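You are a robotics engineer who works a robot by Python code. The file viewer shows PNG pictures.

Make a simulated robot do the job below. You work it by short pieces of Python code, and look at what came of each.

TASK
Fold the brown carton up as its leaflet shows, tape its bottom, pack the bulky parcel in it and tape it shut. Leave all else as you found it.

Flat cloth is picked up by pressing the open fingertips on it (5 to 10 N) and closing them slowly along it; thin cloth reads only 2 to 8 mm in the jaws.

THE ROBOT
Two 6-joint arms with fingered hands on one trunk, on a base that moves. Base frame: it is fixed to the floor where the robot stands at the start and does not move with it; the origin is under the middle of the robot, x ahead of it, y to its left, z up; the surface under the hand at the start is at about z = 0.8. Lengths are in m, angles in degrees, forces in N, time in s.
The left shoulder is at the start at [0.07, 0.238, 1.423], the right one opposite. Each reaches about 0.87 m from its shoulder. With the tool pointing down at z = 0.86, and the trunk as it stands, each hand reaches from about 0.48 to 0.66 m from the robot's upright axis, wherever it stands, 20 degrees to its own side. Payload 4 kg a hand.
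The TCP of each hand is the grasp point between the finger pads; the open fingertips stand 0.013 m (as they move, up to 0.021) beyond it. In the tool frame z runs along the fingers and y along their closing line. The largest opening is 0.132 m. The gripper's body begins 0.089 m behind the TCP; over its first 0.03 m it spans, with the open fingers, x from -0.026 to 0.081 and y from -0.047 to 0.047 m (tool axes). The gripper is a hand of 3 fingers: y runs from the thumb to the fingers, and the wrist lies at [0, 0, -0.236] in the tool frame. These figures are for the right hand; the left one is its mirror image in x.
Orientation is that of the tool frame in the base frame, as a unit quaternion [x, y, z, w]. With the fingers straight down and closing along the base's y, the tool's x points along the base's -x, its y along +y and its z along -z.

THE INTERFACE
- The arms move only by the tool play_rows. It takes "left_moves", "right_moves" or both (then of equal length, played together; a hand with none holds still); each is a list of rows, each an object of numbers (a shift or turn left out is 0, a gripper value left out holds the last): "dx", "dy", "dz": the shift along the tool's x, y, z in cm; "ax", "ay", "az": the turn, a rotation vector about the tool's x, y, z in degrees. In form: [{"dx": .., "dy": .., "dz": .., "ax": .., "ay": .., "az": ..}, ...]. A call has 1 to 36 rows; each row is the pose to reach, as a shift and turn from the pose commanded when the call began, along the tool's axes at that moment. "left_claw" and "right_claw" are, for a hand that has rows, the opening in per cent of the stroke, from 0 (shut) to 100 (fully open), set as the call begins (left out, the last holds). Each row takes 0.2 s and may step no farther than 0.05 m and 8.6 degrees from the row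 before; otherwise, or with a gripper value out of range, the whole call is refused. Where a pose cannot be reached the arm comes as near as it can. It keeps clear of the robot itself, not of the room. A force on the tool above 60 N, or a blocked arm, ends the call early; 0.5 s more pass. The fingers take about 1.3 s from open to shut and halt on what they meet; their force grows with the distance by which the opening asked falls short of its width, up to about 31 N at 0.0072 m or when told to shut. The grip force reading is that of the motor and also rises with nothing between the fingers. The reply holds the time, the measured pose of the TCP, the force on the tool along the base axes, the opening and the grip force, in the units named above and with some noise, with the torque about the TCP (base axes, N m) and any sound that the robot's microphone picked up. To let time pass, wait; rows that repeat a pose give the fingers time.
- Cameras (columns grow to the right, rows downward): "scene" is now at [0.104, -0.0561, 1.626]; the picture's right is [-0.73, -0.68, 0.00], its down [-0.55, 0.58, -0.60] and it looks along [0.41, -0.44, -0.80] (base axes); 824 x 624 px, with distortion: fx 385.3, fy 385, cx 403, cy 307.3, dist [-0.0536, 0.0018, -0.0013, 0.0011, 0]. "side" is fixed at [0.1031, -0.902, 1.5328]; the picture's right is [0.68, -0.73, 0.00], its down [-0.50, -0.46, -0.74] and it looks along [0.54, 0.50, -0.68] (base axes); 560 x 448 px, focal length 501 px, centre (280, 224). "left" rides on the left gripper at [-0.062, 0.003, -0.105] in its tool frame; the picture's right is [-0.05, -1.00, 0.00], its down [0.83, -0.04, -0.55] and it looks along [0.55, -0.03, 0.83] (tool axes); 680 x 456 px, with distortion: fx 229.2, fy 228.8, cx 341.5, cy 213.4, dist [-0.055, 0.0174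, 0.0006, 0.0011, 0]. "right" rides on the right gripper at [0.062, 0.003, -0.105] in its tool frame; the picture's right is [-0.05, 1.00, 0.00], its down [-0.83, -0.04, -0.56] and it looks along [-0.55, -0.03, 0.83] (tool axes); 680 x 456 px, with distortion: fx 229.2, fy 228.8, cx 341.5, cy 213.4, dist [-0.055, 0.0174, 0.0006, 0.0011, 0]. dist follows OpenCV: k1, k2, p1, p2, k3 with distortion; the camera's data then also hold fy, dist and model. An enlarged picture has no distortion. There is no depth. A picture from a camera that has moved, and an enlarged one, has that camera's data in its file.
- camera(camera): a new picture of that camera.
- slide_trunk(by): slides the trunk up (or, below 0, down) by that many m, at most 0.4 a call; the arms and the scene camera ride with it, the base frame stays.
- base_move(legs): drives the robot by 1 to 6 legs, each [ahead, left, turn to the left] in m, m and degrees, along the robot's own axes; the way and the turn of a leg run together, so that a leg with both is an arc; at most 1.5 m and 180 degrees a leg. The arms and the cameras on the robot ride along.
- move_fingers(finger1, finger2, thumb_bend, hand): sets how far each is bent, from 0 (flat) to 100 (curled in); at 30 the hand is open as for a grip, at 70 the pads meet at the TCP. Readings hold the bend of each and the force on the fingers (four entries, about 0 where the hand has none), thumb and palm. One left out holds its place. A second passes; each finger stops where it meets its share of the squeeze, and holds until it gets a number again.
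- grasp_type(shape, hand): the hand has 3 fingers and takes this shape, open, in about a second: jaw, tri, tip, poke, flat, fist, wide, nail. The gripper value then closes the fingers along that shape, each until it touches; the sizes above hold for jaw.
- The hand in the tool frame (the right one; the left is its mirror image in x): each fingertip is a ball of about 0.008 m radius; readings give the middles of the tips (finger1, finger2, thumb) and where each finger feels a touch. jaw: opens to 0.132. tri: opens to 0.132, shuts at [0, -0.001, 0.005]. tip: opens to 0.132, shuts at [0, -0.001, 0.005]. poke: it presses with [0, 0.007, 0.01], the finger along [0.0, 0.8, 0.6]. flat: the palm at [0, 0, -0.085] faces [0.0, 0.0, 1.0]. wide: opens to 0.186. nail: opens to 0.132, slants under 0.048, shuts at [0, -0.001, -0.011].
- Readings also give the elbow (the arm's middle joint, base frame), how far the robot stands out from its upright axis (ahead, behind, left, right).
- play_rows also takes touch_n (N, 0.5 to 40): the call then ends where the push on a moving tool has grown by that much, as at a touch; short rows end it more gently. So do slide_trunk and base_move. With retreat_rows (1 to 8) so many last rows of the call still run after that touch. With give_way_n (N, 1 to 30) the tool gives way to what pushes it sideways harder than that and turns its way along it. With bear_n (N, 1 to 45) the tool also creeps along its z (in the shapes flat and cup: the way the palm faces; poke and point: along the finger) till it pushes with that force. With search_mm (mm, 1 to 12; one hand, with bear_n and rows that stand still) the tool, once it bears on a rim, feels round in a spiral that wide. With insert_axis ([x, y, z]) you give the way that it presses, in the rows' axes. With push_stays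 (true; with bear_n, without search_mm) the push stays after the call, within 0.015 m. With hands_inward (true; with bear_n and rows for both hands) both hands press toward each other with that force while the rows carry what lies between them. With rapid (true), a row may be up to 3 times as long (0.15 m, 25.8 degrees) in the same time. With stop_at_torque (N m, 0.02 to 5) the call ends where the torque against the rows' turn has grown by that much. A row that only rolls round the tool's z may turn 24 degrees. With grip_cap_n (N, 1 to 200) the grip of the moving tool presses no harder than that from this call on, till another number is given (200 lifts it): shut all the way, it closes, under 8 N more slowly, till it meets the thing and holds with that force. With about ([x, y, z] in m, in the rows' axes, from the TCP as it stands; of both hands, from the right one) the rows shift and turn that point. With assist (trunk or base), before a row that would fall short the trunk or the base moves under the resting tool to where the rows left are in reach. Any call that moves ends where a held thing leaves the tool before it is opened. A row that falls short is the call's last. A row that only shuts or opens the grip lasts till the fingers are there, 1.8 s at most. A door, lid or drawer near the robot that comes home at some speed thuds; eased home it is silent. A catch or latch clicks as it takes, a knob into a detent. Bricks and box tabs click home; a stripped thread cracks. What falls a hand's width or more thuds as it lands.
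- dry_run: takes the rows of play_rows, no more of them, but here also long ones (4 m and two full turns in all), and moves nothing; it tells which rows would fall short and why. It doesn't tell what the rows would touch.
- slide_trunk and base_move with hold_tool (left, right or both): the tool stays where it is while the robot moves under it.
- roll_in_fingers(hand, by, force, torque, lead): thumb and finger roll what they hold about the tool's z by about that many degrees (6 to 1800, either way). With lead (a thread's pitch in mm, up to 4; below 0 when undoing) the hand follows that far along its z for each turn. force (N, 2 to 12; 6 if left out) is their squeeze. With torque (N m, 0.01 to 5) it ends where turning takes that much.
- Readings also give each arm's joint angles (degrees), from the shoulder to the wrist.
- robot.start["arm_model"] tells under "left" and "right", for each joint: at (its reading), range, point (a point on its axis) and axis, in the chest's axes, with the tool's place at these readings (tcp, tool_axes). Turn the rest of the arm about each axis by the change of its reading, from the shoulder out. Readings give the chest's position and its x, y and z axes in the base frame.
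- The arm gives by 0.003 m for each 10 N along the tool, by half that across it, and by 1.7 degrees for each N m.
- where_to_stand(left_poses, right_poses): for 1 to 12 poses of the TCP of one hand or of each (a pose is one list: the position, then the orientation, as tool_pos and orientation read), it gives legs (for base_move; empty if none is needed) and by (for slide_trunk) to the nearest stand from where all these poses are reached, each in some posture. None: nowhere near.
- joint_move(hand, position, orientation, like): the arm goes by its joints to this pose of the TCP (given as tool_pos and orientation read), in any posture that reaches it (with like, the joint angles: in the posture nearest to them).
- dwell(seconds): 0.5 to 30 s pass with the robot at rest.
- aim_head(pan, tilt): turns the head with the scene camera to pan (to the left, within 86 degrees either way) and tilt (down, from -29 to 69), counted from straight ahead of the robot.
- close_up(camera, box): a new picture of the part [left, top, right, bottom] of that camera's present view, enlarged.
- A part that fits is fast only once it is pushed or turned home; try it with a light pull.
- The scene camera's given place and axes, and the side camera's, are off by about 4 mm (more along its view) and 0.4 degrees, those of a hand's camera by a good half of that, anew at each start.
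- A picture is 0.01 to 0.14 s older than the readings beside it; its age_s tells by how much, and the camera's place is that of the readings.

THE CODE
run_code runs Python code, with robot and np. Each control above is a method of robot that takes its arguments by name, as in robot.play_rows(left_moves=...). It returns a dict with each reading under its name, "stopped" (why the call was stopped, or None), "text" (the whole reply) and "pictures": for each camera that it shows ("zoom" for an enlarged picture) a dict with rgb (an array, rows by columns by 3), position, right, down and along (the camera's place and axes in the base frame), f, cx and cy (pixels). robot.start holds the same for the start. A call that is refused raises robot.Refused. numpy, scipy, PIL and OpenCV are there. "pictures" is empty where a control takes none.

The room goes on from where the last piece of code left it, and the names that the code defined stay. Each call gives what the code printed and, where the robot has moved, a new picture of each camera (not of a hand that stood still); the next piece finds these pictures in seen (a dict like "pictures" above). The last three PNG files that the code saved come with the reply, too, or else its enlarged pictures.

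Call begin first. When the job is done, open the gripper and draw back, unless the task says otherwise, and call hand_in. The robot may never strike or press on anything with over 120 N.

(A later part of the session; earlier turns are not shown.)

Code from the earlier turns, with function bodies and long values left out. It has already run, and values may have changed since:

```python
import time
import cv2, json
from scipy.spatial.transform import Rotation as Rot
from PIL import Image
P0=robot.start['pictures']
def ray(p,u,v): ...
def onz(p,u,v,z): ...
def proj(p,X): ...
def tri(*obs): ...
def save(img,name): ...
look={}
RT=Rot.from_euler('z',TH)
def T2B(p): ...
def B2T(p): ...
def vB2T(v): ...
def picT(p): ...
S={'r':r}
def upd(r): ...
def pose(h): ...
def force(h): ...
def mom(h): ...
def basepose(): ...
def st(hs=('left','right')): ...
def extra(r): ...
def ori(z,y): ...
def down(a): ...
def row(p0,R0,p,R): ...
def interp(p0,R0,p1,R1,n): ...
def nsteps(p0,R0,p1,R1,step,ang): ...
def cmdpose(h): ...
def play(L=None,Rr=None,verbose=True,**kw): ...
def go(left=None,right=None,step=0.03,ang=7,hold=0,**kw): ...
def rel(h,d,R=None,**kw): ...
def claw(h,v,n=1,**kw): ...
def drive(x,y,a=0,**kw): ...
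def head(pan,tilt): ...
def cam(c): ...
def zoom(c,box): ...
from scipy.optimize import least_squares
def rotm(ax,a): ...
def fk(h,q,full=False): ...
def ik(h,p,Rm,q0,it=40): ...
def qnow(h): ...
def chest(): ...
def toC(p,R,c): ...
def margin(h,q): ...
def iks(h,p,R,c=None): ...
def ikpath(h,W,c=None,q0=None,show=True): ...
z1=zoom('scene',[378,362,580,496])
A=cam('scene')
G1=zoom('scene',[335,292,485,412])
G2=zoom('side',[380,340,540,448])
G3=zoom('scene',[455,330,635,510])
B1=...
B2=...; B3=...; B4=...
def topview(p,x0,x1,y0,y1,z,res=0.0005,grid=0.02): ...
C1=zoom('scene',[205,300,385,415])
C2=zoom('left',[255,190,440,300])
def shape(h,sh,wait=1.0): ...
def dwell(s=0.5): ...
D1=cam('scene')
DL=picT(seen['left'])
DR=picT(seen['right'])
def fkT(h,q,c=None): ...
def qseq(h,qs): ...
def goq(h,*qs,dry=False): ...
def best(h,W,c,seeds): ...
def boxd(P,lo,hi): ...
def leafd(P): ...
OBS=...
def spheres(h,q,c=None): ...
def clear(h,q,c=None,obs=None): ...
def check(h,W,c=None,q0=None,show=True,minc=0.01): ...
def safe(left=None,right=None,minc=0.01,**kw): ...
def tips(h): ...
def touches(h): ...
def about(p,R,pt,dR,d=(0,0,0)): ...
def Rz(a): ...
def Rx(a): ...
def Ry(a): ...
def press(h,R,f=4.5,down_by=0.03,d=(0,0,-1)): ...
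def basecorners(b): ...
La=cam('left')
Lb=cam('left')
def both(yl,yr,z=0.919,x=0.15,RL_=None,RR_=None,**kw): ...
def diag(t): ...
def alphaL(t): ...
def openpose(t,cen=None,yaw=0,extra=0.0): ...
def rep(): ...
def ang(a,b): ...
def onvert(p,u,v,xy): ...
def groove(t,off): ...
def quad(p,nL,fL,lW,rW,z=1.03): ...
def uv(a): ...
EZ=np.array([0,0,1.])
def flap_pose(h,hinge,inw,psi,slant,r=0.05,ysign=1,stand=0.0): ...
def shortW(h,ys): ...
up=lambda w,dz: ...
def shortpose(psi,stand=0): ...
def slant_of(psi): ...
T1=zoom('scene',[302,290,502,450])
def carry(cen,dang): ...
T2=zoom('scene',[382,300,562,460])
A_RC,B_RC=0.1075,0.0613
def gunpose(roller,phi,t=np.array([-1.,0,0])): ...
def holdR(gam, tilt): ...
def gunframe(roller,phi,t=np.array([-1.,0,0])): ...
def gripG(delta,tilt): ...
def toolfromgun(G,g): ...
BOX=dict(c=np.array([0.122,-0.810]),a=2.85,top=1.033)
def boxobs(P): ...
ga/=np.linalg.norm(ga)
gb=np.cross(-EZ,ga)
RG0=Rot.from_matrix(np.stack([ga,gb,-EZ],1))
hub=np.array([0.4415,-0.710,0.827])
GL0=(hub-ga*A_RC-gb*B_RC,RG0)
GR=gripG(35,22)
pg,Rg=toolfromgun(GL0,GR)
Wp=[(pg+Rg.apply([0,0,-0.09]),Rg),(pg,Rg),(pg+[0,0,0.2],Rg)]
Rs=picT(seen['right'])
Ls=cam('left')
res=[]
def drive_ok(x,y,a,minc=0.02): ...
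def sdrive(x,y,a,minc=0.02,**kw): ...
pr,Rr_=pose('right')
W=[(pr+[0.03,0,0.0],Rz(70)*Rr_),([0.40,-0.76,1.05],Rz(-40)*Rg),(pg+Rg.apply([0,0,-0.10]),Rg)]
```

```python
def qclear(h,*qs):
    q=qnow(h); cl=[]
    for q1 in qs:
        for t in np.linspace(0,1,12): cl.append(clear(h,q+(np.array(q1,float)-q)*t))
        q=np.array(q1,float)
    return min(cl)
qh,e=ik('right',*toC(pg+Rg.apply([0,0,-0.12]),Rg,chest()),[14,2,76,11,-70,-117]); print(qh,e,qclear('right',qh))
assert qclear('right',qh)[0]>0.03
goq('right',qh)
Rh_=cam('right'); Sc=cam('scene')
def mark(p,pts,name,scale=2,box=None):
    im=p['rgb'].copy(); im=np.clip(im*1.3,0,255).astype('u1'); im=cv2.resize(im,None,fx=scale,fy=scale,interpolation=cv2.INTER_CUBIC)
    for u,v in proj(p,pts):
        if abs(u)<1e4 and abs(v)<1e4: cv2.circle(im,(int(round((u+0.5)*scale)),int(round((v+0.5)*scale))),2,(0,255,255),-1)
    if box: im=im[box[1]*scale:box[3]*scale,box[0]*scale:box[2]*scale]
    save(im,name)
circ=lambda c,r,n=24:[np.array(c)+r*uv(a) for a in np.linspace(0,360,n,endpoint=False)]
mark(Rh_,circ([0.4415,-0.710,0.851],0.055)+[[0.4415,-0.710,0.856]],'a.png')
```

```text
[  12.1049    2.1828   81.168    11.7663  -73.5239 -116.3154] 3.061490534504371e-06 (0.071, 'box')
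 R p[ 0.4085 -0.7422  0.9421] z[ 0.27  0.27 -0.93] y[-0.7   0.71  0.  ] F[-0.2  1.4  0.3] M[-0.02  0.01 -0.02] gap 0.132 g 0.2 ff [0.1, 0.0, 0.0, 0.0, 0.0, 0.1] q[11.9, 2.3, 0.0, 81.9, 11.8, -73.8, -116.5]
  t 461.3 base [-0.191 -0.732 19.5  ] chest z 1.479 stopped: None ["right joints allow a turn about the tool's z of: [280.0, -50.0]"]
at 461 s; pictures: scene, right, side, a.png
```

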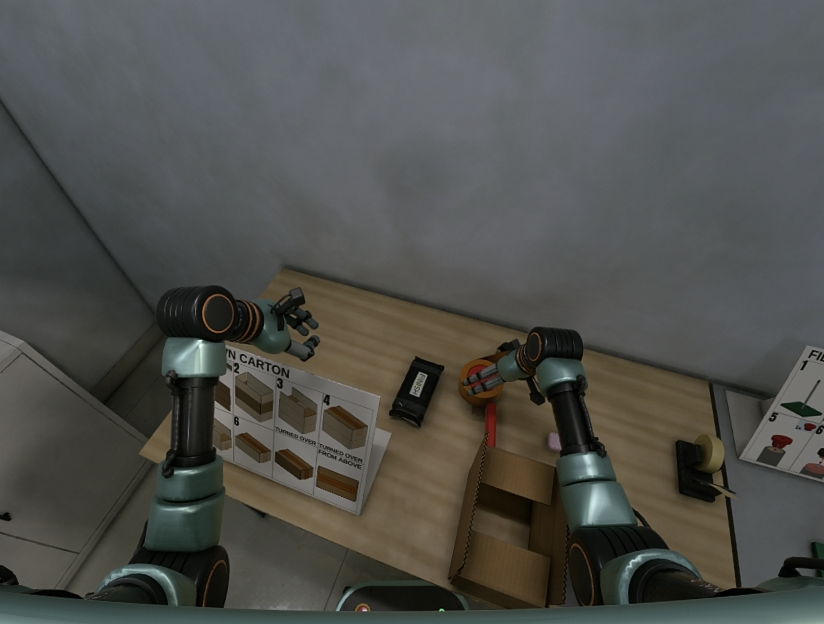

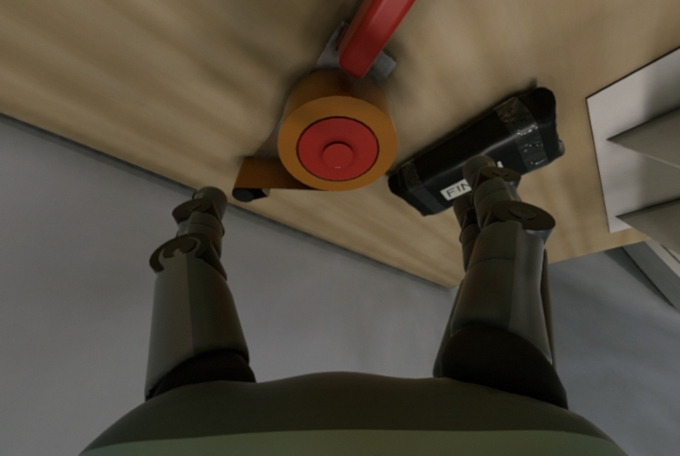

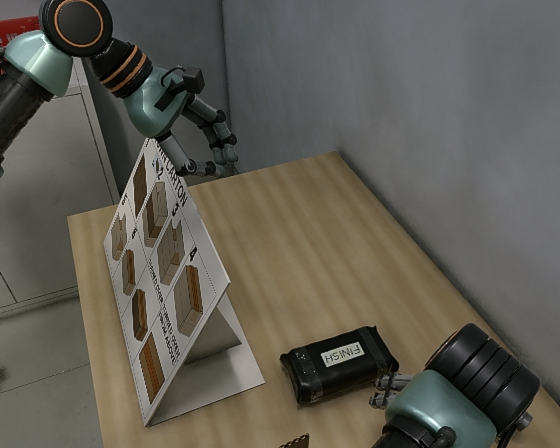

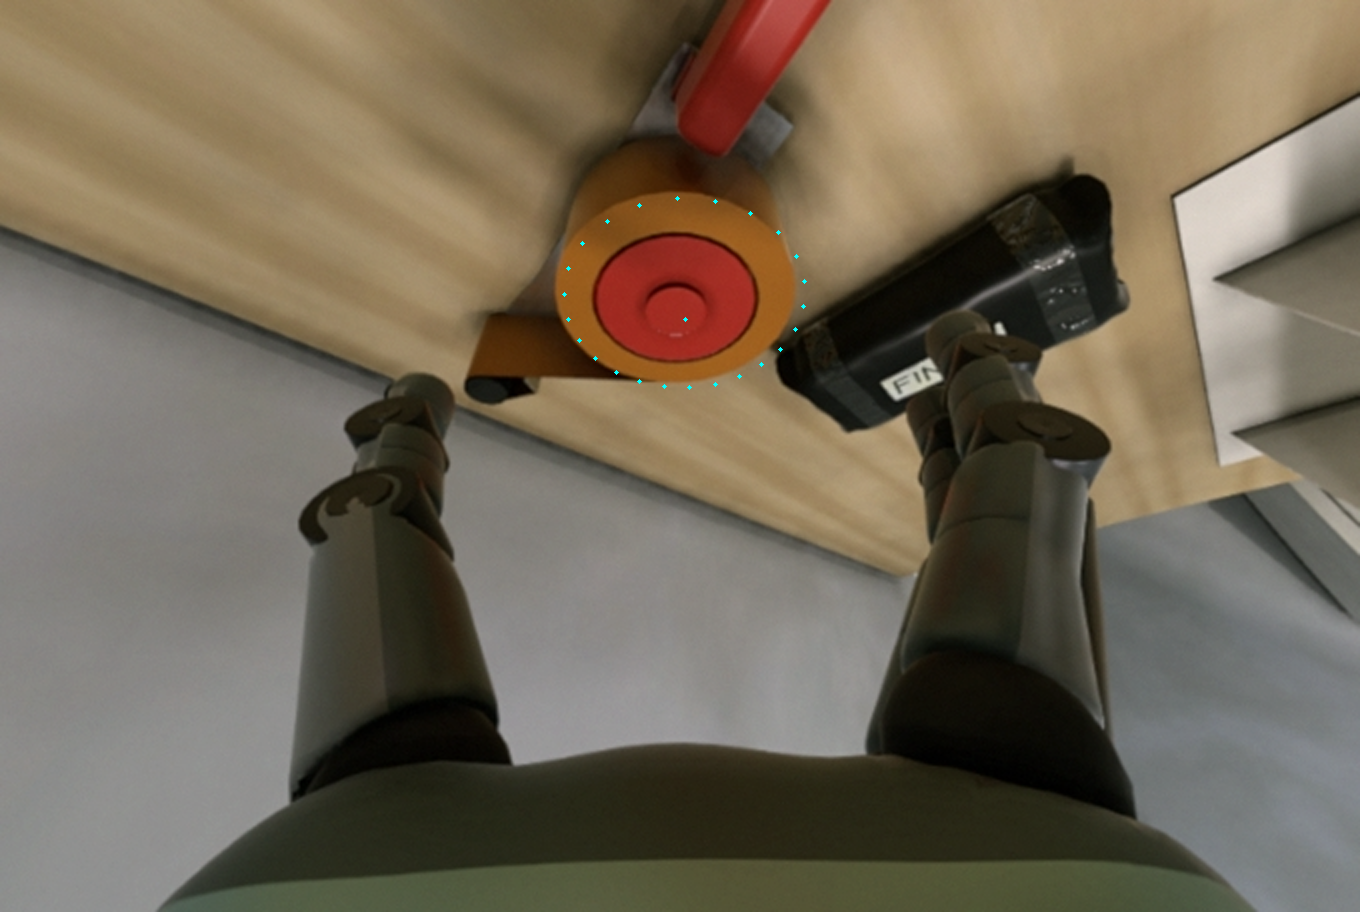

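```python
import glob,os
print(os.getcwd(),len(glob.glob('*.png')),sorted(os.listdir('.'))[:12])
f=sorted(glob.glob('*_right.png'))[-1]; im=Image.open(f); print(f,im.info)
f=sorted(glob.glob('*_zoom.png'))[-1]; im=Image.open(f); print(f,im.info)
```

```text
/workdir/runs/start0 4 ['.link', '.mark', '.new', '.shown', 'a.png', 'look-25.png', 'look30.png', 'look86.png', 'now.json', 'pics', 'printed.txt']
Traceback (most recent call last):
  File "code75", line 4, in <module>
    f=sorted(glob.glob('*_right.png'))[-1]; im=Image.open(f); print(f,im.info)
      ~~~~~~~~~~~~~~~~~~~~~~~~~~~~~~~~^^^^
IndexError: list index out of range
at 461 s; pictures: none, as the robot has not moved
```

```python
fs=sorted(glob.glob('pics/*.png')); print(len(fs),fs[:8],fs[-6:])
for f in fs[-4:]: print(f,Image.open(f).info)
```

```text
296 ['pics/000_left.png', 'pics/000_right.png', 'pics/000_scene.png', 'pics/000_side.png', 'pics/001_left.png', 'pics/001_right.png', 'pics/001_scene.png', 'pics/001_side.png'] ['pics/354_right.png', 'pics/355_scene.png', 'pics/356_left.png', 'pics/356_right.png', 'pics/356_scene.png', 'pics/356_side.png']
pics/356_left.png {}
pics/356_right.png {}
pics/356_scene.png {}
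pics/356_side.png {}
at 461 s; pictures: none, as the robot has not moved
```

```python
print(A['along'],G1['along'],G1['cx'],G1['f'])
PICS=[('scene',picT(P0['scene'])),('right',picT(P0['right'])),('left',picT(P0['left'])),('side',picT(P0['side']))]
PICS+=[('scene',picT(look[-25])),('scene',picT(look[30])),('scene',A),('right',B1),('right',B2),('scene',D1),('left',DL),('right',DR),('left',La),('left',Lb),('left',Ls),('right',Rs),('scene',Sc),('right',Rh_),('left',cam('left'))]
PICS+=[('scene',z1),('scene',G1),('side',G2),('right',B4),('scene',C1),('left',C2),('scene',G3),('scene',T1),('scene',T2)]
sift=cv2.SIFT_create(contrastThreshold=0.02)
def rays(p,uvs):
    fx=p['f']; fy=p.get('fy',fx); K=np.array([[fx,0,p['cx']],[0,fy,p['cy']],[0,0,1.]])
    d=np.array(p['dist'],float) if p.get('dist') is not None else np.zeros(5)
    xy=cv2.undistortPointsIter(np.array(uvs,float).reshape(-1,1,2),K,d,None,None,(3,50,1e-9))[:,0]
    c=np.c_[xy,np.ones(len(xy))]; return c/np.linalg.norm(c,axis=1)[:,None]
def Rcam(p): return np.stack([p['right'],p['down'],p['along']],1)
def feats(p):
    g=cv2.cvtColor(p['rgb'],cv2.COLOR_RGB2GRAY); g=cv2.createCLAHE(2.0,(4,4)).apply(g)
    k,d=cv2.AffineFeature_create(sift,maxTilt=2).detectAndCompute(g,None)
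    return np.array([x.pt for x in k]),d
t0=time.time(); FE=[feats(p) for _,p in PICS]; print(time.time()-t0,[len(f[0]) for f in FE])
```

```text
[ 0.6435  0.0042 -0.7655] [ 0.6435  0.0042 -0.7655] 375.6 1995.3
47.26339530944824 [10540, 8347, 7536, 7257, 8979, 8423, 12333, 2583, 4852, 11336, 6097, 6300, 5255, 4850, 5984, 6074, 10519, 4149, 6346, 12473, 4327, 1942, 5321, 4996, 2330, 4056, 8979, 6879]
at 461 s; pictures: none, as the robot has not moved
```

```python
t0=time.time()
fl=cv2.FlannBasedMatcher(dict(algorithm=1,trees=4),dict(checks=48))
def static(X):
    lf=leafd(X)<0.02
    fs=boxd(X,[0.35,-1.8,0.79],[0.66,-1.3,1.1])<0.01
    gn=boxd(X,[0.27,-0.79,0.79],[0.58,-0.54,0.86])<0.003
    rt=boxd(X,[0.0,-2.5,0.79],[0.66,-1.18,0.92])<0.003
    return lf|fs|gn|rt
def pairtri(o1,d1,o2,d2):
    b=o2-o1; dd=(d1*d2).sum(1); t1=((d1@b)-(d2@b)*dd)/(1-dd**2+1e-12); t2=((d1@b)*dd-(d2@b))/(1-dd**2+1e-12)
    return t1,t2,o1+d1*t1[:,None],o2+d2*t2[:,None]
MM=[]
for i in range(len(PICS)):
    ix=cv2.flann_Index(FE[i][1],dict(algorithm=1,trees=4))
    for j in range(i+1,len(PICS)):
        pi,pj=PICS[i][1],PICS[j][1]
        if np.linalg.norm(pi['position']-pj['position'])<0.1: continue
        idx,ds=ix.knnSearch(FE[j][1],1,params=dict(checks=32)); idx=idx[:,0]; ok=ds[:,0]<200**2
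        if ok.sum()<8: continue
        ui=FE[i][0][idx[ok]]; uj=FE[j][0][ok]
        ci,cj=rays(pi,ui),rays(pj,uj)
        t1,t2,X1,X2=pairtri(pi['position'],ci@Rcam(pi).T,pj['position'],cj@Rcam(pj).T)
        good=(t1>0.15)&(t2>0.15)&(np.linalg.norm(X1-X2,axis=1)<0.018)&static((X1+X2)/2)
        if good.sum()>=25:
            g=np.where(good)[0]; g=g[np.argsort(ds[ok][g,0])[:60]]
            MM.append((i,j,ci[g],cj[g]))
    if time.time()-t0>240: print('time',i); break
print(len(MM),time.time()-t0,sorted(set([m[0] for m in MM]+[m[1] for m in MM])))
```

```text
98 31.66922092437744 [0, 1, 3, 4, 5, 6, 7, 8, 9, 10, 11, 14, 15, 16, 17, 18, 19, 20, 21, 22, 23, 24, 25, 26, 27]
at 461 s; pictures: none, as the robot has not moved
```

```python
CAMS=['scene','left','right','side']; SIG={'scene':(0.004,0.4),'side':(0.004,0.4),'left':(0.0022,0.22),'right':(0.0022,0.22)}
NP=len(PICS)
def posed(x,i):
    nm,p=PICS[i]; k=CAMS.index(nm)*6; e=x[24+6*i:30+6*i]*(0 if nm=='side' else 1)
    R=Rcam(p); return p['position']+R@(x[k:k+3]*SIG[nm][0]+e[:3]*0.0007), R@Rot.from_rotvec(np.radians(x[k+3:k+6]*SIG[nm][1]+e[3:]*0.08)).as_matrix()
def resid(x,W=None):
    PZ=[posed(x,i) for i in range(NP)]; out=[]
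    for i,j,ci,cj in MM:
        d1=ci@PZ[i][1].T; d2=cj@PZ[j][1].T; n=np.cross(d1,d2); n/=np.linalg.norm(n,axis=1)[:,None]
        t1,t2,_,_=pairtri(PZ[i][0],d1,PZ[j][0],d2)
        s=np.hypot(np.hypot(t1/PICS[i][1]['f'],t2/PICS[j][1]['f'])*0.7,0.0003)
        out.append((n@(PZ[j][0]-PZ[i][0]))/s)
    return np.concatenate(out)
x=np.zeros(24+6*NP)
for it,c in enumerate((6,4,3,2,1.5,1.2,1.2)):
    r0=resid(x); w=1/(1+(r0/c)**2)
    J=np.stack([(resid(x+1e-3*np.eye(len(x))[k])-r0)/1e-3 for k in range(len(x))],1)
    ww=w**2*0.25
    H=J.T@(J*ww[:,None])+np.eye(len(x)); x=x-np.linalg.solve(H,J.T@(ww*r0)+x)
    print(it,np.median(np.abs(r0)))
sd=np.sqrt(np.diag(np.linalg.inv(H)))
CAL={}
for k,nm in enumerate(CAMS):
    CAL[nm]=(x[6*k:6*k+3]*SIG[nm][0],x[6*k+3:6*k+6]*SIG[nm][1]); print(nm,CAL[nm][0]*1000,CAL[nm][1],sd[6*k:6*k+6].round(2))
print(np.abs(x[24:]).reshape(-1,6).max(1).round(1))
```

```text
0 2.013738425963995
1 1.086390901846914
2 0.9434244714857654
3 0.9025889953832967
4 0.8943706377230777
5 0.8881132243181752
6 0.8905947382975453
scene [ 2.5564 -1.3519 -0.7735] [0.1456 0.1484 0.176 ] [0.41 0.4  0.29 0.26 0.23 0.16]
left [-1.6525  0.1235  0.6366] [-0.1498 -0.1576 -0.0213] [0.43 0.45 0.5  0.58 0.58 0.43]
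right [ 0.2067  1.3294 -1.4799] [-0.0933  0.0951 -0.0998] [0.25 0.4  0.4  0.6  0.43 0.38]
side [1.8184 1.3413 4.134 ] [-0.0196 -0.0112 -0.2989] [0.65 0.65 0.36 0.45 0.43 0.21]
[0.4 0.6 0.  0.  0.2 0.2 0.4 0.2 0.4 0.2 0.4 0.2 0.  0.  0.6 0.1 0.5 0.7 1.  0.2 0.3 0.  0.3 0.2 0.1 0.1 0.4 0.5]
at 461 s; pictures: none, as the robot has not moved
```

```python
def fix(p,nm):
    q=dict(p); R=Rcam(p); q['position']=p['position']+R@CAL[nm][0]; R2=R@Rot.from_rotvec(np.radians(CAL[nm][1])).as_matrix()
    q['right'],q['down'],q['along']=R2[:,0],R2[:,1],R2[:,2]; return q
def cam(c): return fix(picT(robot.camera(camera=c)['pictures'][c]),c)
def zoom(c,box): return fix(picT(robot.close_up(camera=c,box=[int(b) for b in box])['pictures']['zoom']),c)
def sn(c): return fix(picT(seen[c]),c)
g1,g2,b3,b4,rh=fix(G1,'scene'),fix(G2,'side'),fix(B3,'right'),fix(B4,'right'),fix(Rh_,'right')
print('hub',tri((g1,369,228),(g2,182,339),(b4,312,240),(rh,337.5,155)))
print('roller top',tri((g1,444,63),(g2,478,325),(b3,418,214),(rh,243,194.5)))
print('blade tip top',tri((g1,402,84),(g2,407,292),(b3,276,304)))
print('handle near end top',tri((g1,491,558),(fix(B2,'right'),397,369)))
print('handle far end top',tri((g1,443,333),(b4,361,315)))
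g3=fix(G3,'scene')
MAT0=np.array([onz(g3,u,v,0.8)[:2] for u,v in ((235,263),(464,264),(555,587),(287,586))]); print(MAT0)
```

```text
hub (array([ 0.4416, -0.7137,  0.8545]), [0.0005, 0.0001, 0.0002, 0.0007])
roller top (array([ 0.5559, -0.755 ,  0.8531]), [0.0009, 0.0008, 0.0, 0.001])
blade tip top (array([ 0.54  , -0.7313,  0.8523]), [0.0001, 0.0003, 0.0003])
handle near end top (array([ 0.262 , -0.7716,  0.8415]), [0.0006, 0.0006])
handle far end top (array([ 0.3843, -0.7511,  0.8431]), [0.0001, 0.0001])
[[ 0.2579 -0.9481]
 [ 0.2575 -1.1184]
 [ 0.0385 -1.1172]
 [ 0.0387 -0.9474]]
at 461 s; pictures: none, as the robot has not moved
```

```python
A_RC,B_RC=0.1059,0.0596
ga=np.array([-0.9862,-0.1653,0]); ga/=np.linalg.norm(ga); gb=np.cross(-EZ,ga)
RG0=Rot.from_matrix(np.stack([ga,gb,-EZ],1)); GL0=(np.array([0.5559,-0.755,0.828]),RG0)
GR=gripG(35,22); pg,Rg=toolfromgun(GL0,GR); print(pg)
safe(right=[(pg+Rg.apply([0,0,-0.07]),Rg)])
safe(right=[(pg,Rg)],step=0.005,touch_n=3)
assert S['r']['stopped'] is None
upd(robot.play_rows(right_moves=[{}]*6,right_claw=0,grip_cap_n=200)); st('right'); print(S['r']['right_fingertips'])
Ra=cam('right')
hubc=GL0[0]+RG0.apply([A_RC,B_RC,0])
go(right=about(pg,Rg,hubc,Rz(4)),ang=1,hold=2)
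Rb=cam('right')
save(np.hstack([Ra['rgb'],Rb['rgb']]),'a.png')
```

```text
[ 0.4404 -0.7149  0.8322]
    r [ 0.422 -0.733  0.897] q [  16.    1.   67.   12.  -64. -118.] err 0.000 mg 24 jump 5 clear (0.052, 'box')
 R p[ 0.4209 -0.7332  0.8962] z[ 0.27  0.26 -0.93] y[-0.7   0.71 -0.  ] F[-0.9 -0.2  0.5] M[0.03 0.01 0.01] gap 0.132 g 0.1 ff [0.0, 0.0, 0.1, 0.0, 0.0, 0.0] q[15.8, 1.4, 0.0, 68.4, 11.2, -64.3, -118.1]
  t 463.0 base [-0.191 -0.732 19.5  ] chest z 1.479 stopped: None ["right joints allow a turn about the tool's z of: [290.0, -50.0]"]
    r [ 0.44  -0.715  0.832] q [  29.   -0.   36.   13.  -45. -122.] err 0.000 mg 23 jump 11 clear (0.036, 'box')
 R p[ 0.4421 -0.7165  0.8322] z[ 0.27  0.26 -0.93] y[-0.7   0.71 -0.  ] F[ 0.4 -0.1 -0.1] M[-0.02  0.01  0.01] gap 0.132 g 0.0 ff [0.0, 0.1, 0.1, 0.0, 0.1, 0.1] q[28.0, 0.1, 0.0, 37.7, 12.4, -46.0, -121.9]
  t 466.3 base [-0.191 -0.732 19.5  ] chest z 1.479 stopped: None ["right joints allow a turn about the tool's z of: [290.0, -50.0]"]
 R p[ 0.4423 -0.717   0.8324] z[ 0.27  0.26 -0.93] y[-0.7   0.71 -0.01] F[-0.1 -1.3  0.6] M[-0.04 -0.05 -0.03] gap 0.0994 g 30.8 ff [14.0, 15.6, 0.0, 0.0, 29.9, 0.1] q[28.0, 0.1, 0.0, 37.7, 12.2, -46.1, -121.7]
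  t 469.2 base [-0.191 -0.732 19.5  ] chest z 1.479 stopped: None ['left_mean force: [-0.05, -0.09, 0.16]', 'right_mean force: [-0.22, -0.12, 0.06]', 'right_touch: [[0.0097, 0.0539, 0.0063], [-0.0104, 0.0531, 0.0041], [-0.0007, -0.0512, 0.005]]', "right joints allow a turn about the tool's z of: [290.0, -50.0]"]
[[0.0118, 0.0601, 0.0053], [-0.012, 0.0589, 0.0057], [-0.0004, -0.0583, 0.0051]]
 R p[ 0.4411 -0.7132  0.8336] z[ 0.25  0.28 -0.93] y[-0.75  0.67 -0.  ] F[-0.3 -0.8  1.4] M[-0.23 -0.21 -0.21] gap 0.0993 g 31.2 ff [14.2, 16.4, 0.0, 0.0, 30.0, 0.0] q[28.7, 0.4, 0.0, 36.4, 15.0, -46.3, -127.2]
  t 470.7 base [-0.191 -0.732 19.5  ] chest z 1.479 stopped: None ['left_mean force: [-0.1, -0.31, 0.18]', 'right_mean force: [-0.19, -0.13, 1.59]', 'right_touch: [[0.0105, 0.0537, 0.0063], [-0.0107, 0.0526, 0.0052], [-0.0007, -0.0507, 0.0049]]', "right joints allow a turn about the tool's z of: [300.0, -40.0]"]
at 471 s; pictures: scene, right, side, a.png
```

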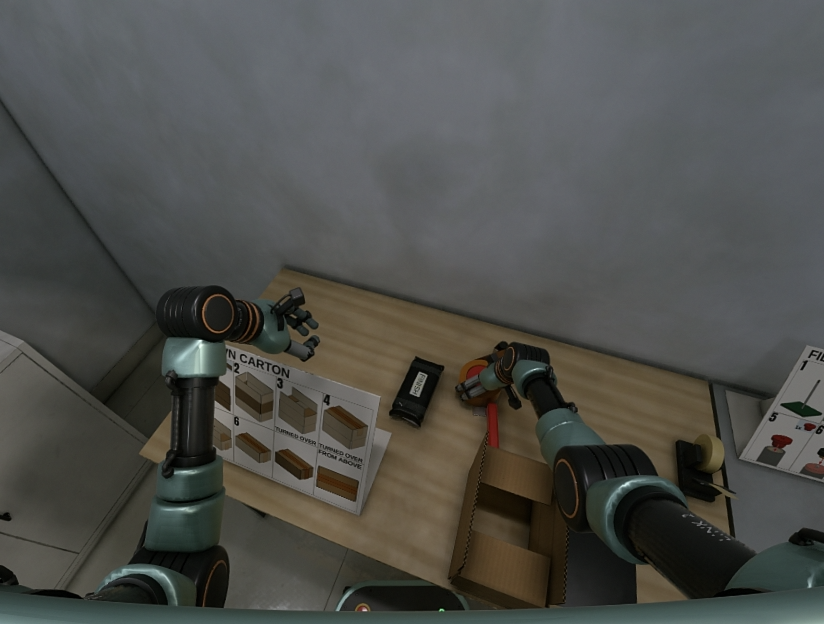

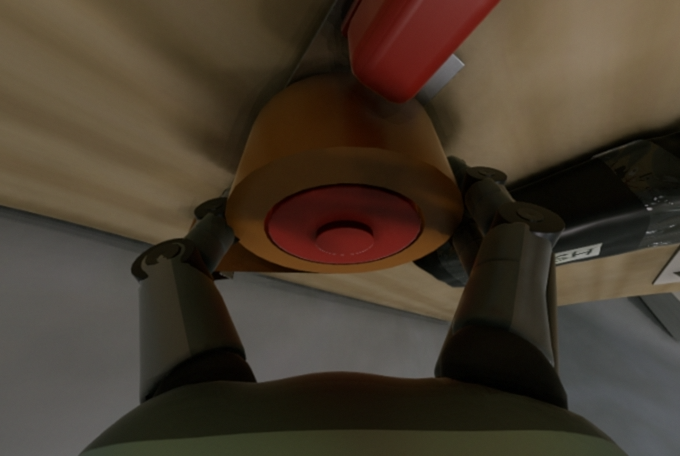

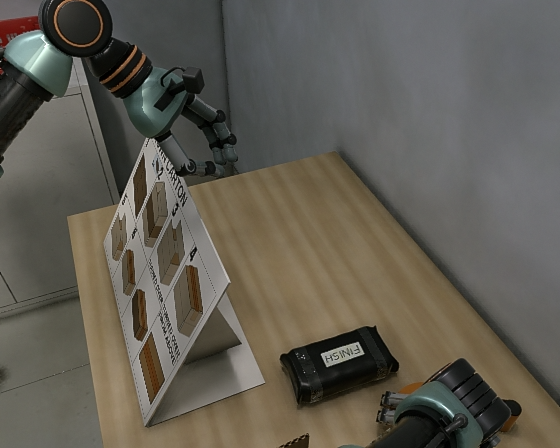

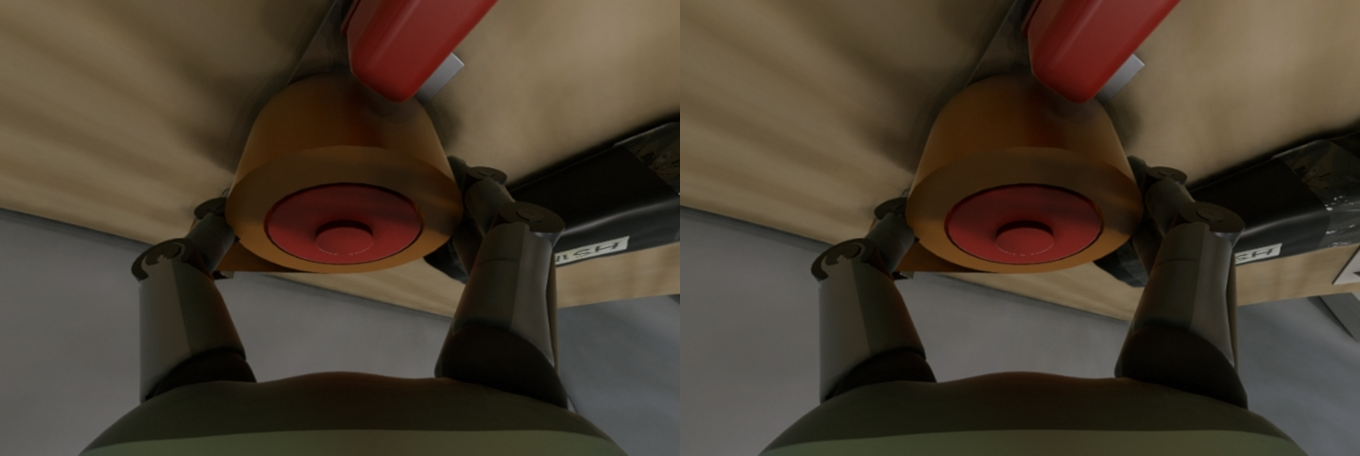

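```python
go(right=(pg,Rg),ang=1,verbose=False)
go(right=(pg+[0.004,0,0.04],Rg),step=0.008,hold=3)
Rb=cam('right')
Gup=gunframe([0.31,-0.86,1.02],90); wu=toolfromgun(Gup,GR); print(wu[0])
W=[(pg+[0.01,-0.02,0.14],Rg),([0.42,-0.80,1.07],interp(pg,Rg,wu[0],wu[1],2)[0][1]),wu]
ok,_=check('right',W)
```

```text
R p[ 0.4424 -0.7165  0.8708] z[ 0.26  0.27 -0.93] y[-0.7   0.71  0.01] F[-0.1 -0.  -3.5] M[ 0.05 -0.08  0.  ] gap 0.0995 g 30.7 ff [14.4, 15.9, 0.0, 0.0, 30.0, 0.0] q[23.5, 0.5, 0.0, 52.6, 12.1, -56.6, -119.9]
  t 473.8 base [-0.191 -0.732 19.5  ] chest z 1.4777 stopped: None ['left_mean force: [-0.02, 0.07, 0.35]', 'right_mean force: [-0.26, 0.07, -4.13]', 'right_touch: [[0.0106, 0.0536, 0.0064], [-0.0112, 0.0531, 0.0042], [-0.0012, -0.0518, 0.0052]]', "right joints allow a turn about the tool's z of: [290.0, -50.0]"]
[ 0.3686 -0.8642  1.1273]
    r [ 0.45  -0.735  0.972] q [  20.    3.   76.   12.  -76. -116.] err 0.000 mg 24 jump 6 clear (0.058, 'box')
    r [ 0.42 -0.8   1.07] q [ 18.  27.  80.  68. -87. -68.] err 0.000 mg 27 jump 4 clear (0.093, 'box')
    r [ 0.369 -0.864  1.127] q [-12.  52.  92. 127. -55. -38.] err 0.000 mg 30 jump 5 clear (0.145, 'box')
at 474 s; pictures: scene, right, side
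```

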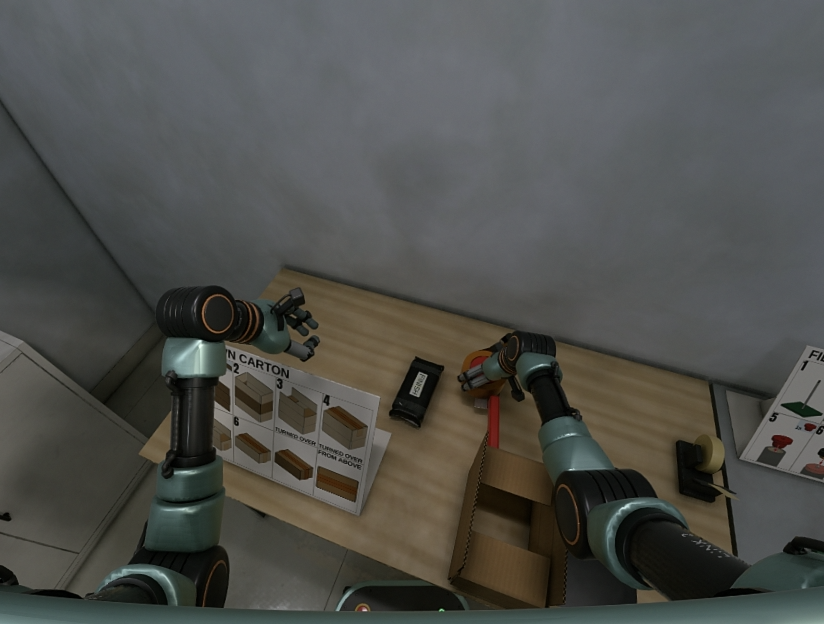

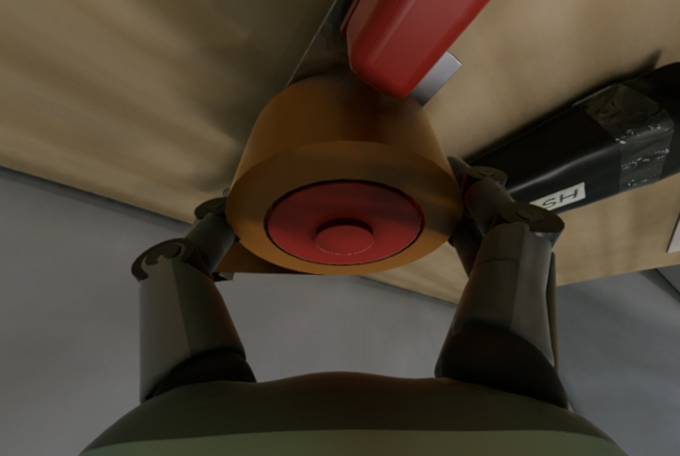

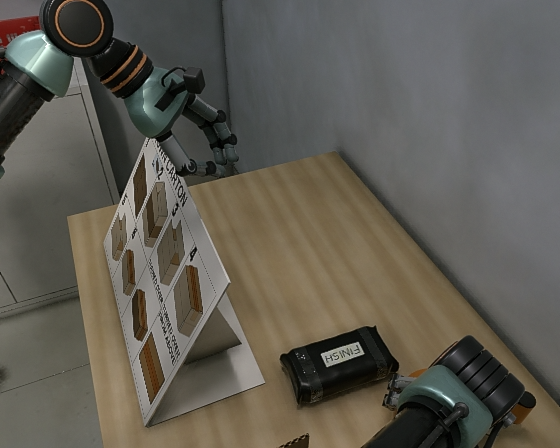

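```python
go(right=W,step=0.02,ang=5,hold=3)
Rb=cam('right')
```

```text
R p[ 0.37   -0.8673  1.1249] z[ 0.21  0.93 -0.3 ] y[0.82 0.   0.57] F[-0.   0.1 -4.7] M[-0.02  0.01 -0.01] gap 0.099 g 30.8 ff [13.1, 16.2, 0.0, 0.0, 30.7, 0.0] q[-12.1, 51.9, 0.0, 91.1, 128.2, -55.0, -38.8]
  t 481.6 base [-0.191 -0.732 19.5  ] chest z 1.4783 stopped: None ['left_mean force: [0.04, 0.0, 0.16]', 'right_mean force: [0.07, 0.25, -3.99]', 'right_touch: [[0.0107, 0.0538, 0.0068], [-0.0111, 0.053, 0.0045], [-0.0009, -0.0522, 0.0044]]', "right joints allow a turn about the tool's z of: [210.0, -130.0]"]
at 482 s; pictures: scene, right, side
```

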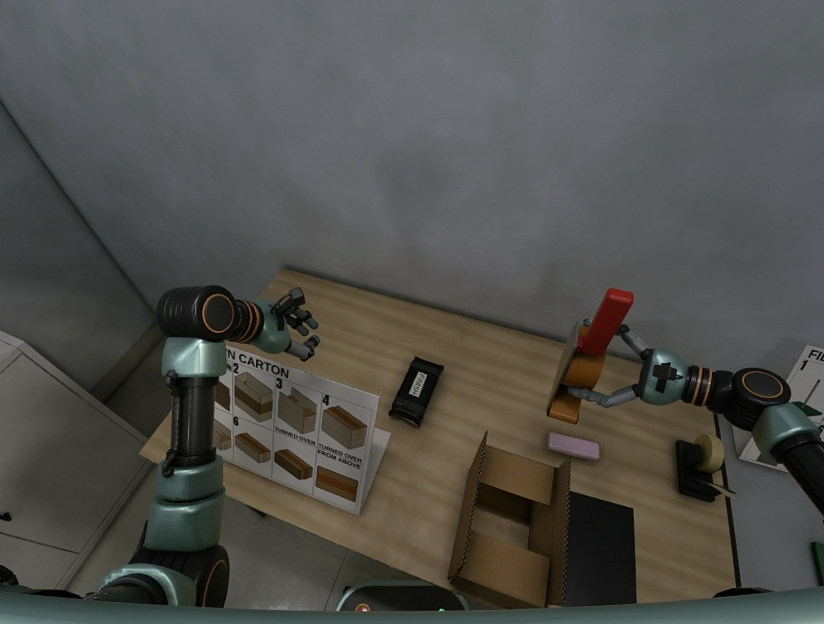

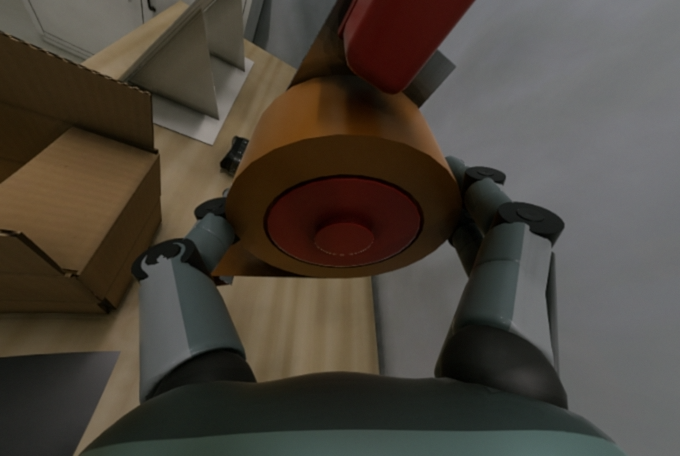

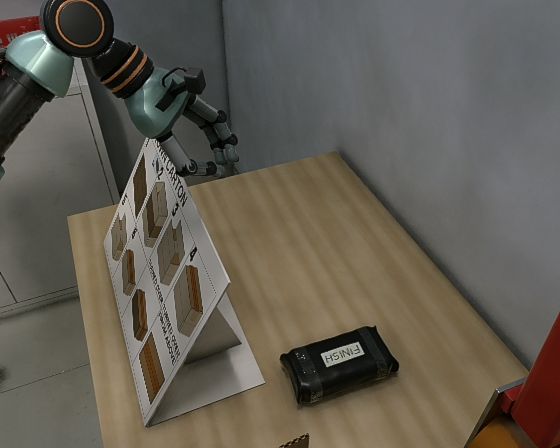

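```python
from scipy.ndimage import map_coordinates
def redmask(p):
    im=cv2.GaussianBlur(p['rgb'].astype('f4'),(0,0),0.8); R_,G_,B_=im[...,0],im[...,1],im[...,2]
    return (G_-B_)/(R_+8), (R_-G_)/(R_+8)
def disc_edge(p,Gp):
    # radial search for the dark ring around the red disc
    g=cv2.GaussianBlur(p['rgb'].astype('f4')[...,0],(0,0),0.7); out=[]
    for a in np.linspace(0,360,60,endpoint=False):
        rs=np.linspace(0.030,0.045,61); X=Gp[0]+Gp[1].apply(np.c_[A_RC+rs*np.cos(np.radians(a)),B_RC+rs*np.sin(np.radians(a)),np.full(61,-0.024)])
        u=proj(p,X); v=map_coordinates(g,[u[:,1],u[:,0]],order=1)
        v=v-cv2.GaussianBlur(v[None],(0,0),8)[0]; k=int(np.argmin(v[3:-3]))+3; out.append((*u[k],-v[k]))
    return np.array(out)
def gun_from(params,tp):
    # params: rotation vector (deg) about the grip point and shift, in the tool frame
    Rtg=GR[1].inv(); ptg=-Rtg.apply(GR[0]); c=np.array([0,0,0.0045]); D=Rot.from_rotvec(np.radians(params[:3]))
    pl=c+D.apply(ptg-c)+params[3:6]*1e-3
    return tp[0]+tp[1].apply(pl),tp[1]*D*Rtg
def toolpose_from_pic(p):
    # tool pose that belongs to a right-camera picture
    Rc=Rcam(p); R=Rot.from_matrix(Rc@RCT.T); return p['position']-R.apply(PCT),R
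pr,Rr_=pose('right'); Rc_=cam('right')
RC0=np.stack([np.array([-0.05,1,0]),np.array([-0.83,-0.04,-0.56]),np.array([-0.55,-0.03,0.83])],1)
p0_=picT(P0['right']); R0_=RT.inv()*Rot.from_quat(robot.start['right_orientation'])
RCT=R0_.inv().as_matrix()@Rcam(fix(p0_,'right')); PCT=R0_.inv().apply(fix(p0_,'right')['position']-B2T(robot.start['right_tool_pos'])); print(RCT.round(3),PCT)
def fitgun(p,x0=None):
    tp=toolpose_from_pic(p); x=np.zeros(6) if x0 is None else np.array(x0,float)
    for it in range(3):
        E=disc_edge(p,gun_from(x,tp)); E=E[E[:,2]>np.percentile(E[:,2],25)]; D=rays(p,E[:,:2])@Rcam(p).T
        def f(y):
            Gp=gun_from(y[:6],tp); o=Gp[1].inv().apply(p['position']-Gp[0]); d=Gp[1].inv().apply(D); X=o+d*((-0.024-o[2])/d[:,2])[:,None]
            return np.r_[(np.hypot(X[:,0]-A_RC,X[:,1]-B_RC)-y[6]*1e-3)/0.0003,y[0]/1.5,y[1]/20,y[2]/1.0,y[3:6]/1.5,(y[6]-37.5)/0.3]
        s=least_squares(f,np.r_[x,37.5],loss='soft_l1'); x=s.x[:6]
    return x,np.median(np.abs(s.fun)),s.x[6]
print(fitgun(Ra)); print(fitgun(Rb,[0,5,0,0,0,0]))
dwell(10); Rc_=cam('right'); print(fitgun(Rc_,[0,5,0,0,0,0]))
dwell(10); Rc_=cam('right'); GX=fitgun(Rc_,[0,5,0,0,0,0]); print(GX)
```

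```text
[[-0.048 -0.829 -0.557]
 [ 0.999 -0.041 -0.026]
 [-0.002 -0.558  0.83 ]] [ 0.0621  0.0041 -0.1067]
(array([-0.3598, -0.6124,  0.062 , -1.1757,  1.9376, -0.7922]), np.float64(0.24396346457914528), np.float64(37.465991169880674))
(array([ 0.1699, -5.0877, -0.0265, -1.9143,  1.6203, -0.2985]), np.float64(0.37505658702807754), np.float64(37.420358730449934))
(array([   1.1827, -109.6093,    0.2754,   37.9915,    3.7016, -108.9883]), np.float64(0.25607593522908134), np.float64(1.114028680115827))
(array([  0.0043,  -8.1901,  -0.0006,  31.554 ,   0.1907, -79.0177]), np.float64(0.0053668922582924185), np.float64(37.57516559604707))
at 502 s; pictures: scene, side
```

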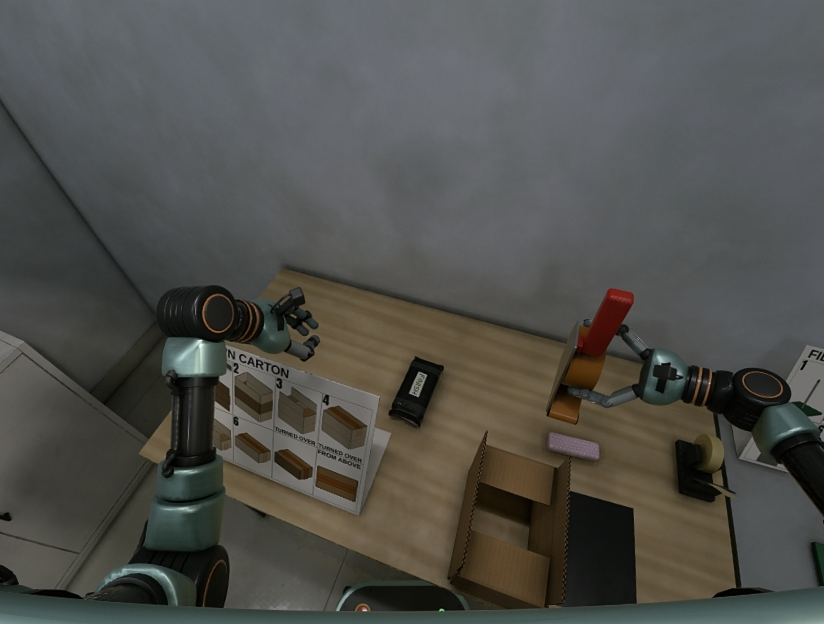

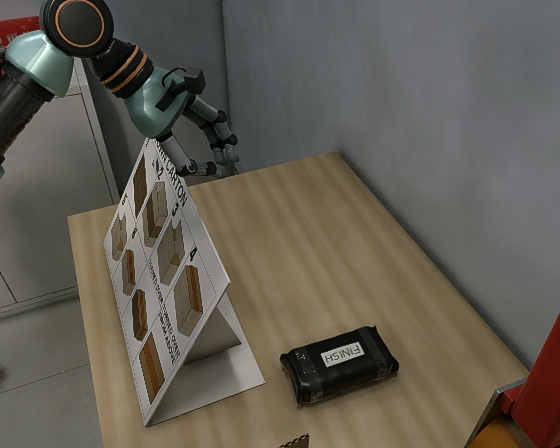

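```python
GX=np.array([0,-5,0,-1.9,1.6,-0.3])
print(fitgun(Rb,GX)); o=fitgun(Rc_,GX); print(o); GX=o[0]
def gunpts(Gp):
    P=[]
    for z in (-0.024,0.024):
        P+=[[0.012*np.cos(t),0.012*np.sin(t),z] for t in np.linspace(0,6.28,10)]
        P+=[[A_RC+0.0537*np.cos(t),B_RC+0.0537*np.sin(t),z] for t in np.linspace(0,6.28,30)]
        P+=[[0.0118,0.026,z]]
    P+=[[a,b,z] for a in (0.168,0.294) for b in (0.022,0.042) for z in (-0.015,0.015)]
    return Gp[0]+Gp[1].apply(np.array(P))
def gunnow(): return gun_from(GX,pose('right'))
Gn=gunnow(); print(Gn[0],Gn[1].as_matrix().round(3))
Z1=zoom('scene',[500,275,680,440]); mark(Z1,gunpts(Gn),'a.png',1); mark(Rc_,gunpts(Gn),'b.png',2,[100,0,560,330])
```

```text
(array([ 0.1711, -5.0974, -0.0267, -1.8846,  1.6351, -0.3268]), np.float64(0.24626841660510113), np.float64(37.42677127295976))
(array([ 0.1897, -4.9567, -0.0297, -1.8002,  1.4394, -0.422 ]), np.float64(0.25444978856156475), np.float64(37.438997363029294))
[ 0.3127 -0.8691  1.0175] [[ 0.006  0.999  0.042]
 [ 0.069 -0.042  0.997]
 [ 0.998 -0.003 -0.069]]
at 502 s; pictures: a.png, b.png
```

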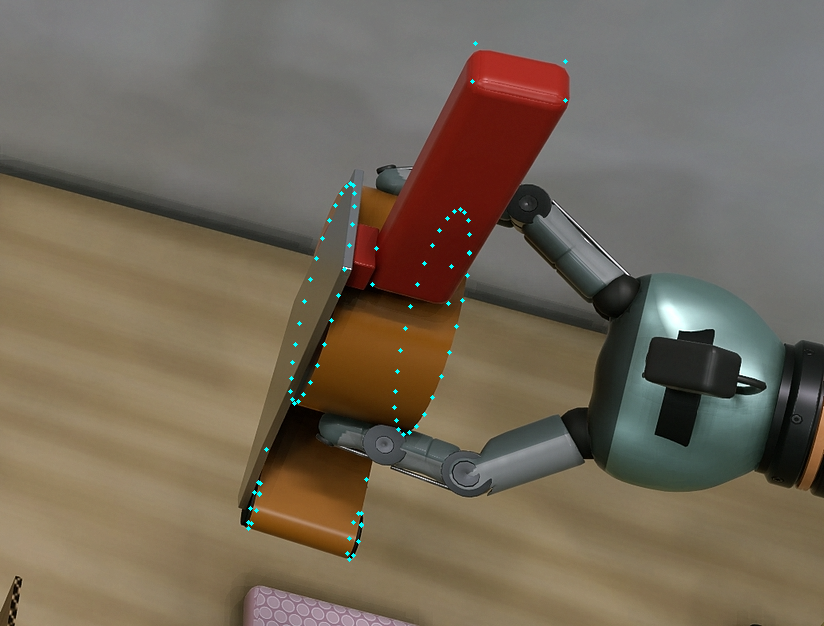

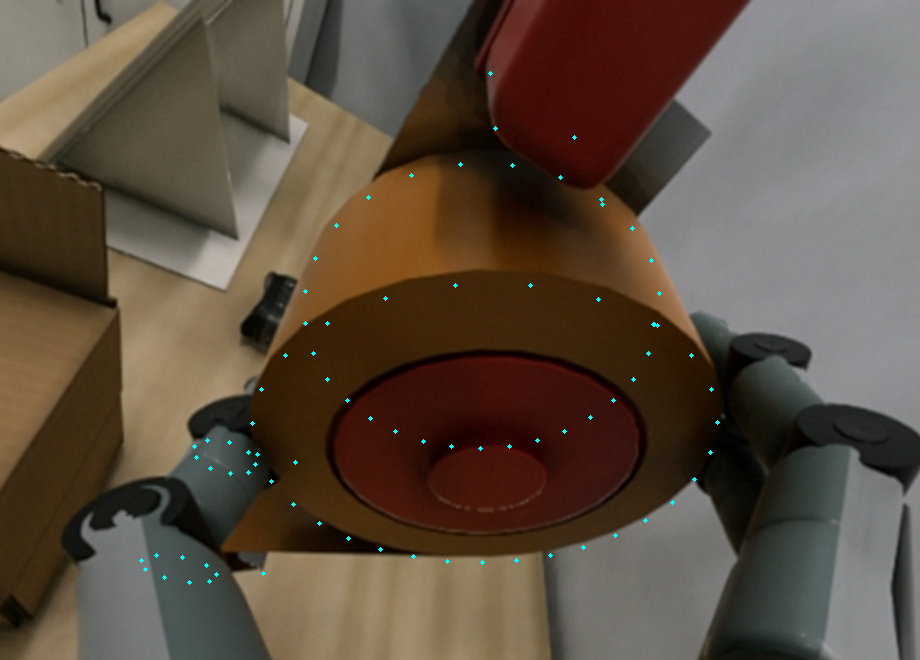

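```python
b=basepose(); sdrive(b[0],b[1],0); sdrive(-0.36,-0.93,0)
head(10,52)
T2=zoom('scene',[330,290,510,450])
```

```text
drive clearance (0.122, 'leaflet')
 L p[ 0.3385 -0.5687  1.136 ] z[ 0.46 -0.37 -0.81] y[0.84 0.48 0.26] F[-0.3 -1.6  0.7] M[0.03 0.03 0.01] gap 0.0082 g 0.0 ff [0.0, 0.0, 0.1, 0.0, 0.0, 0.0] q[9.1, 2.8, 0.0, 116.4, 24.5, -94.9, 34.0]
 R p[ 0.291  -1.0482  1.1261] z[ 0.51  0.81 -0.3 ] y[ 0.77 -0.28  0.57] F[ 1.1  0.7 -3.8] M[-0.04 -0.02 -0.02] gap 0.0984 g 31.5 ff [12.4, 16.5, 0.0, 0.1, 30.4, 0.0] q[-12.2, 51.9, 0.0, 91.1, 128.2, -54.9, -38.8]
  t 502.9 base [-0.198 -0.727  0.2  ] chest z 1.4779 stopped: None ['right_touch: [[0.01, 0.0533, 0.0058], [-0.0105, 0.0529, 0.0049], [-0.0013, -0.052, 0.0052]]']
drive clearance (0.125, 'leaflet')
 L p[ 0.1757 -0.7734  1.1362] z[ 0.46 -0.37 -0.81] y[0.84 0.47 0.26] F[ 0.1 -0.5 -0.1] M[ 0.02  0.01 -0.01] gap 0.0082 g 0.1 ff [0.0, 0.0, 0.0, 0.0, 0.1, 0.0] q[9.1, 2.7, 0.0, 116.5, 24.5, -94.8, 34.0]
 R p[ 0.1282 -1.2516  1.1239] z[ 0.51  0.8  -0.3 ] y[ 0.77 -0.28  0.57] F[-0.2 -0.8 -3.5] M[-0.02 -0.04  0.  ] gap 0.0984 g 31.1 ff [12.4, 16.6, 0.1, 0.0, 30.4, 0.0] q[-12.1, 51.9, 0.0, 91.1, 128.1, -55.0, -38.8]
  t 505.4 base [-0.357 -0.93   0.1  ] chest z 1.4778 stopped: None ['right_touch: [[0.0105, 0.0535, 0.0061], [-0.0104, 0.0532, 0.0057], [-0.0019, -0.0514, 0.005]]']
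at 506 s; pictures: scene, right, left, side, 382_zoom.png
```

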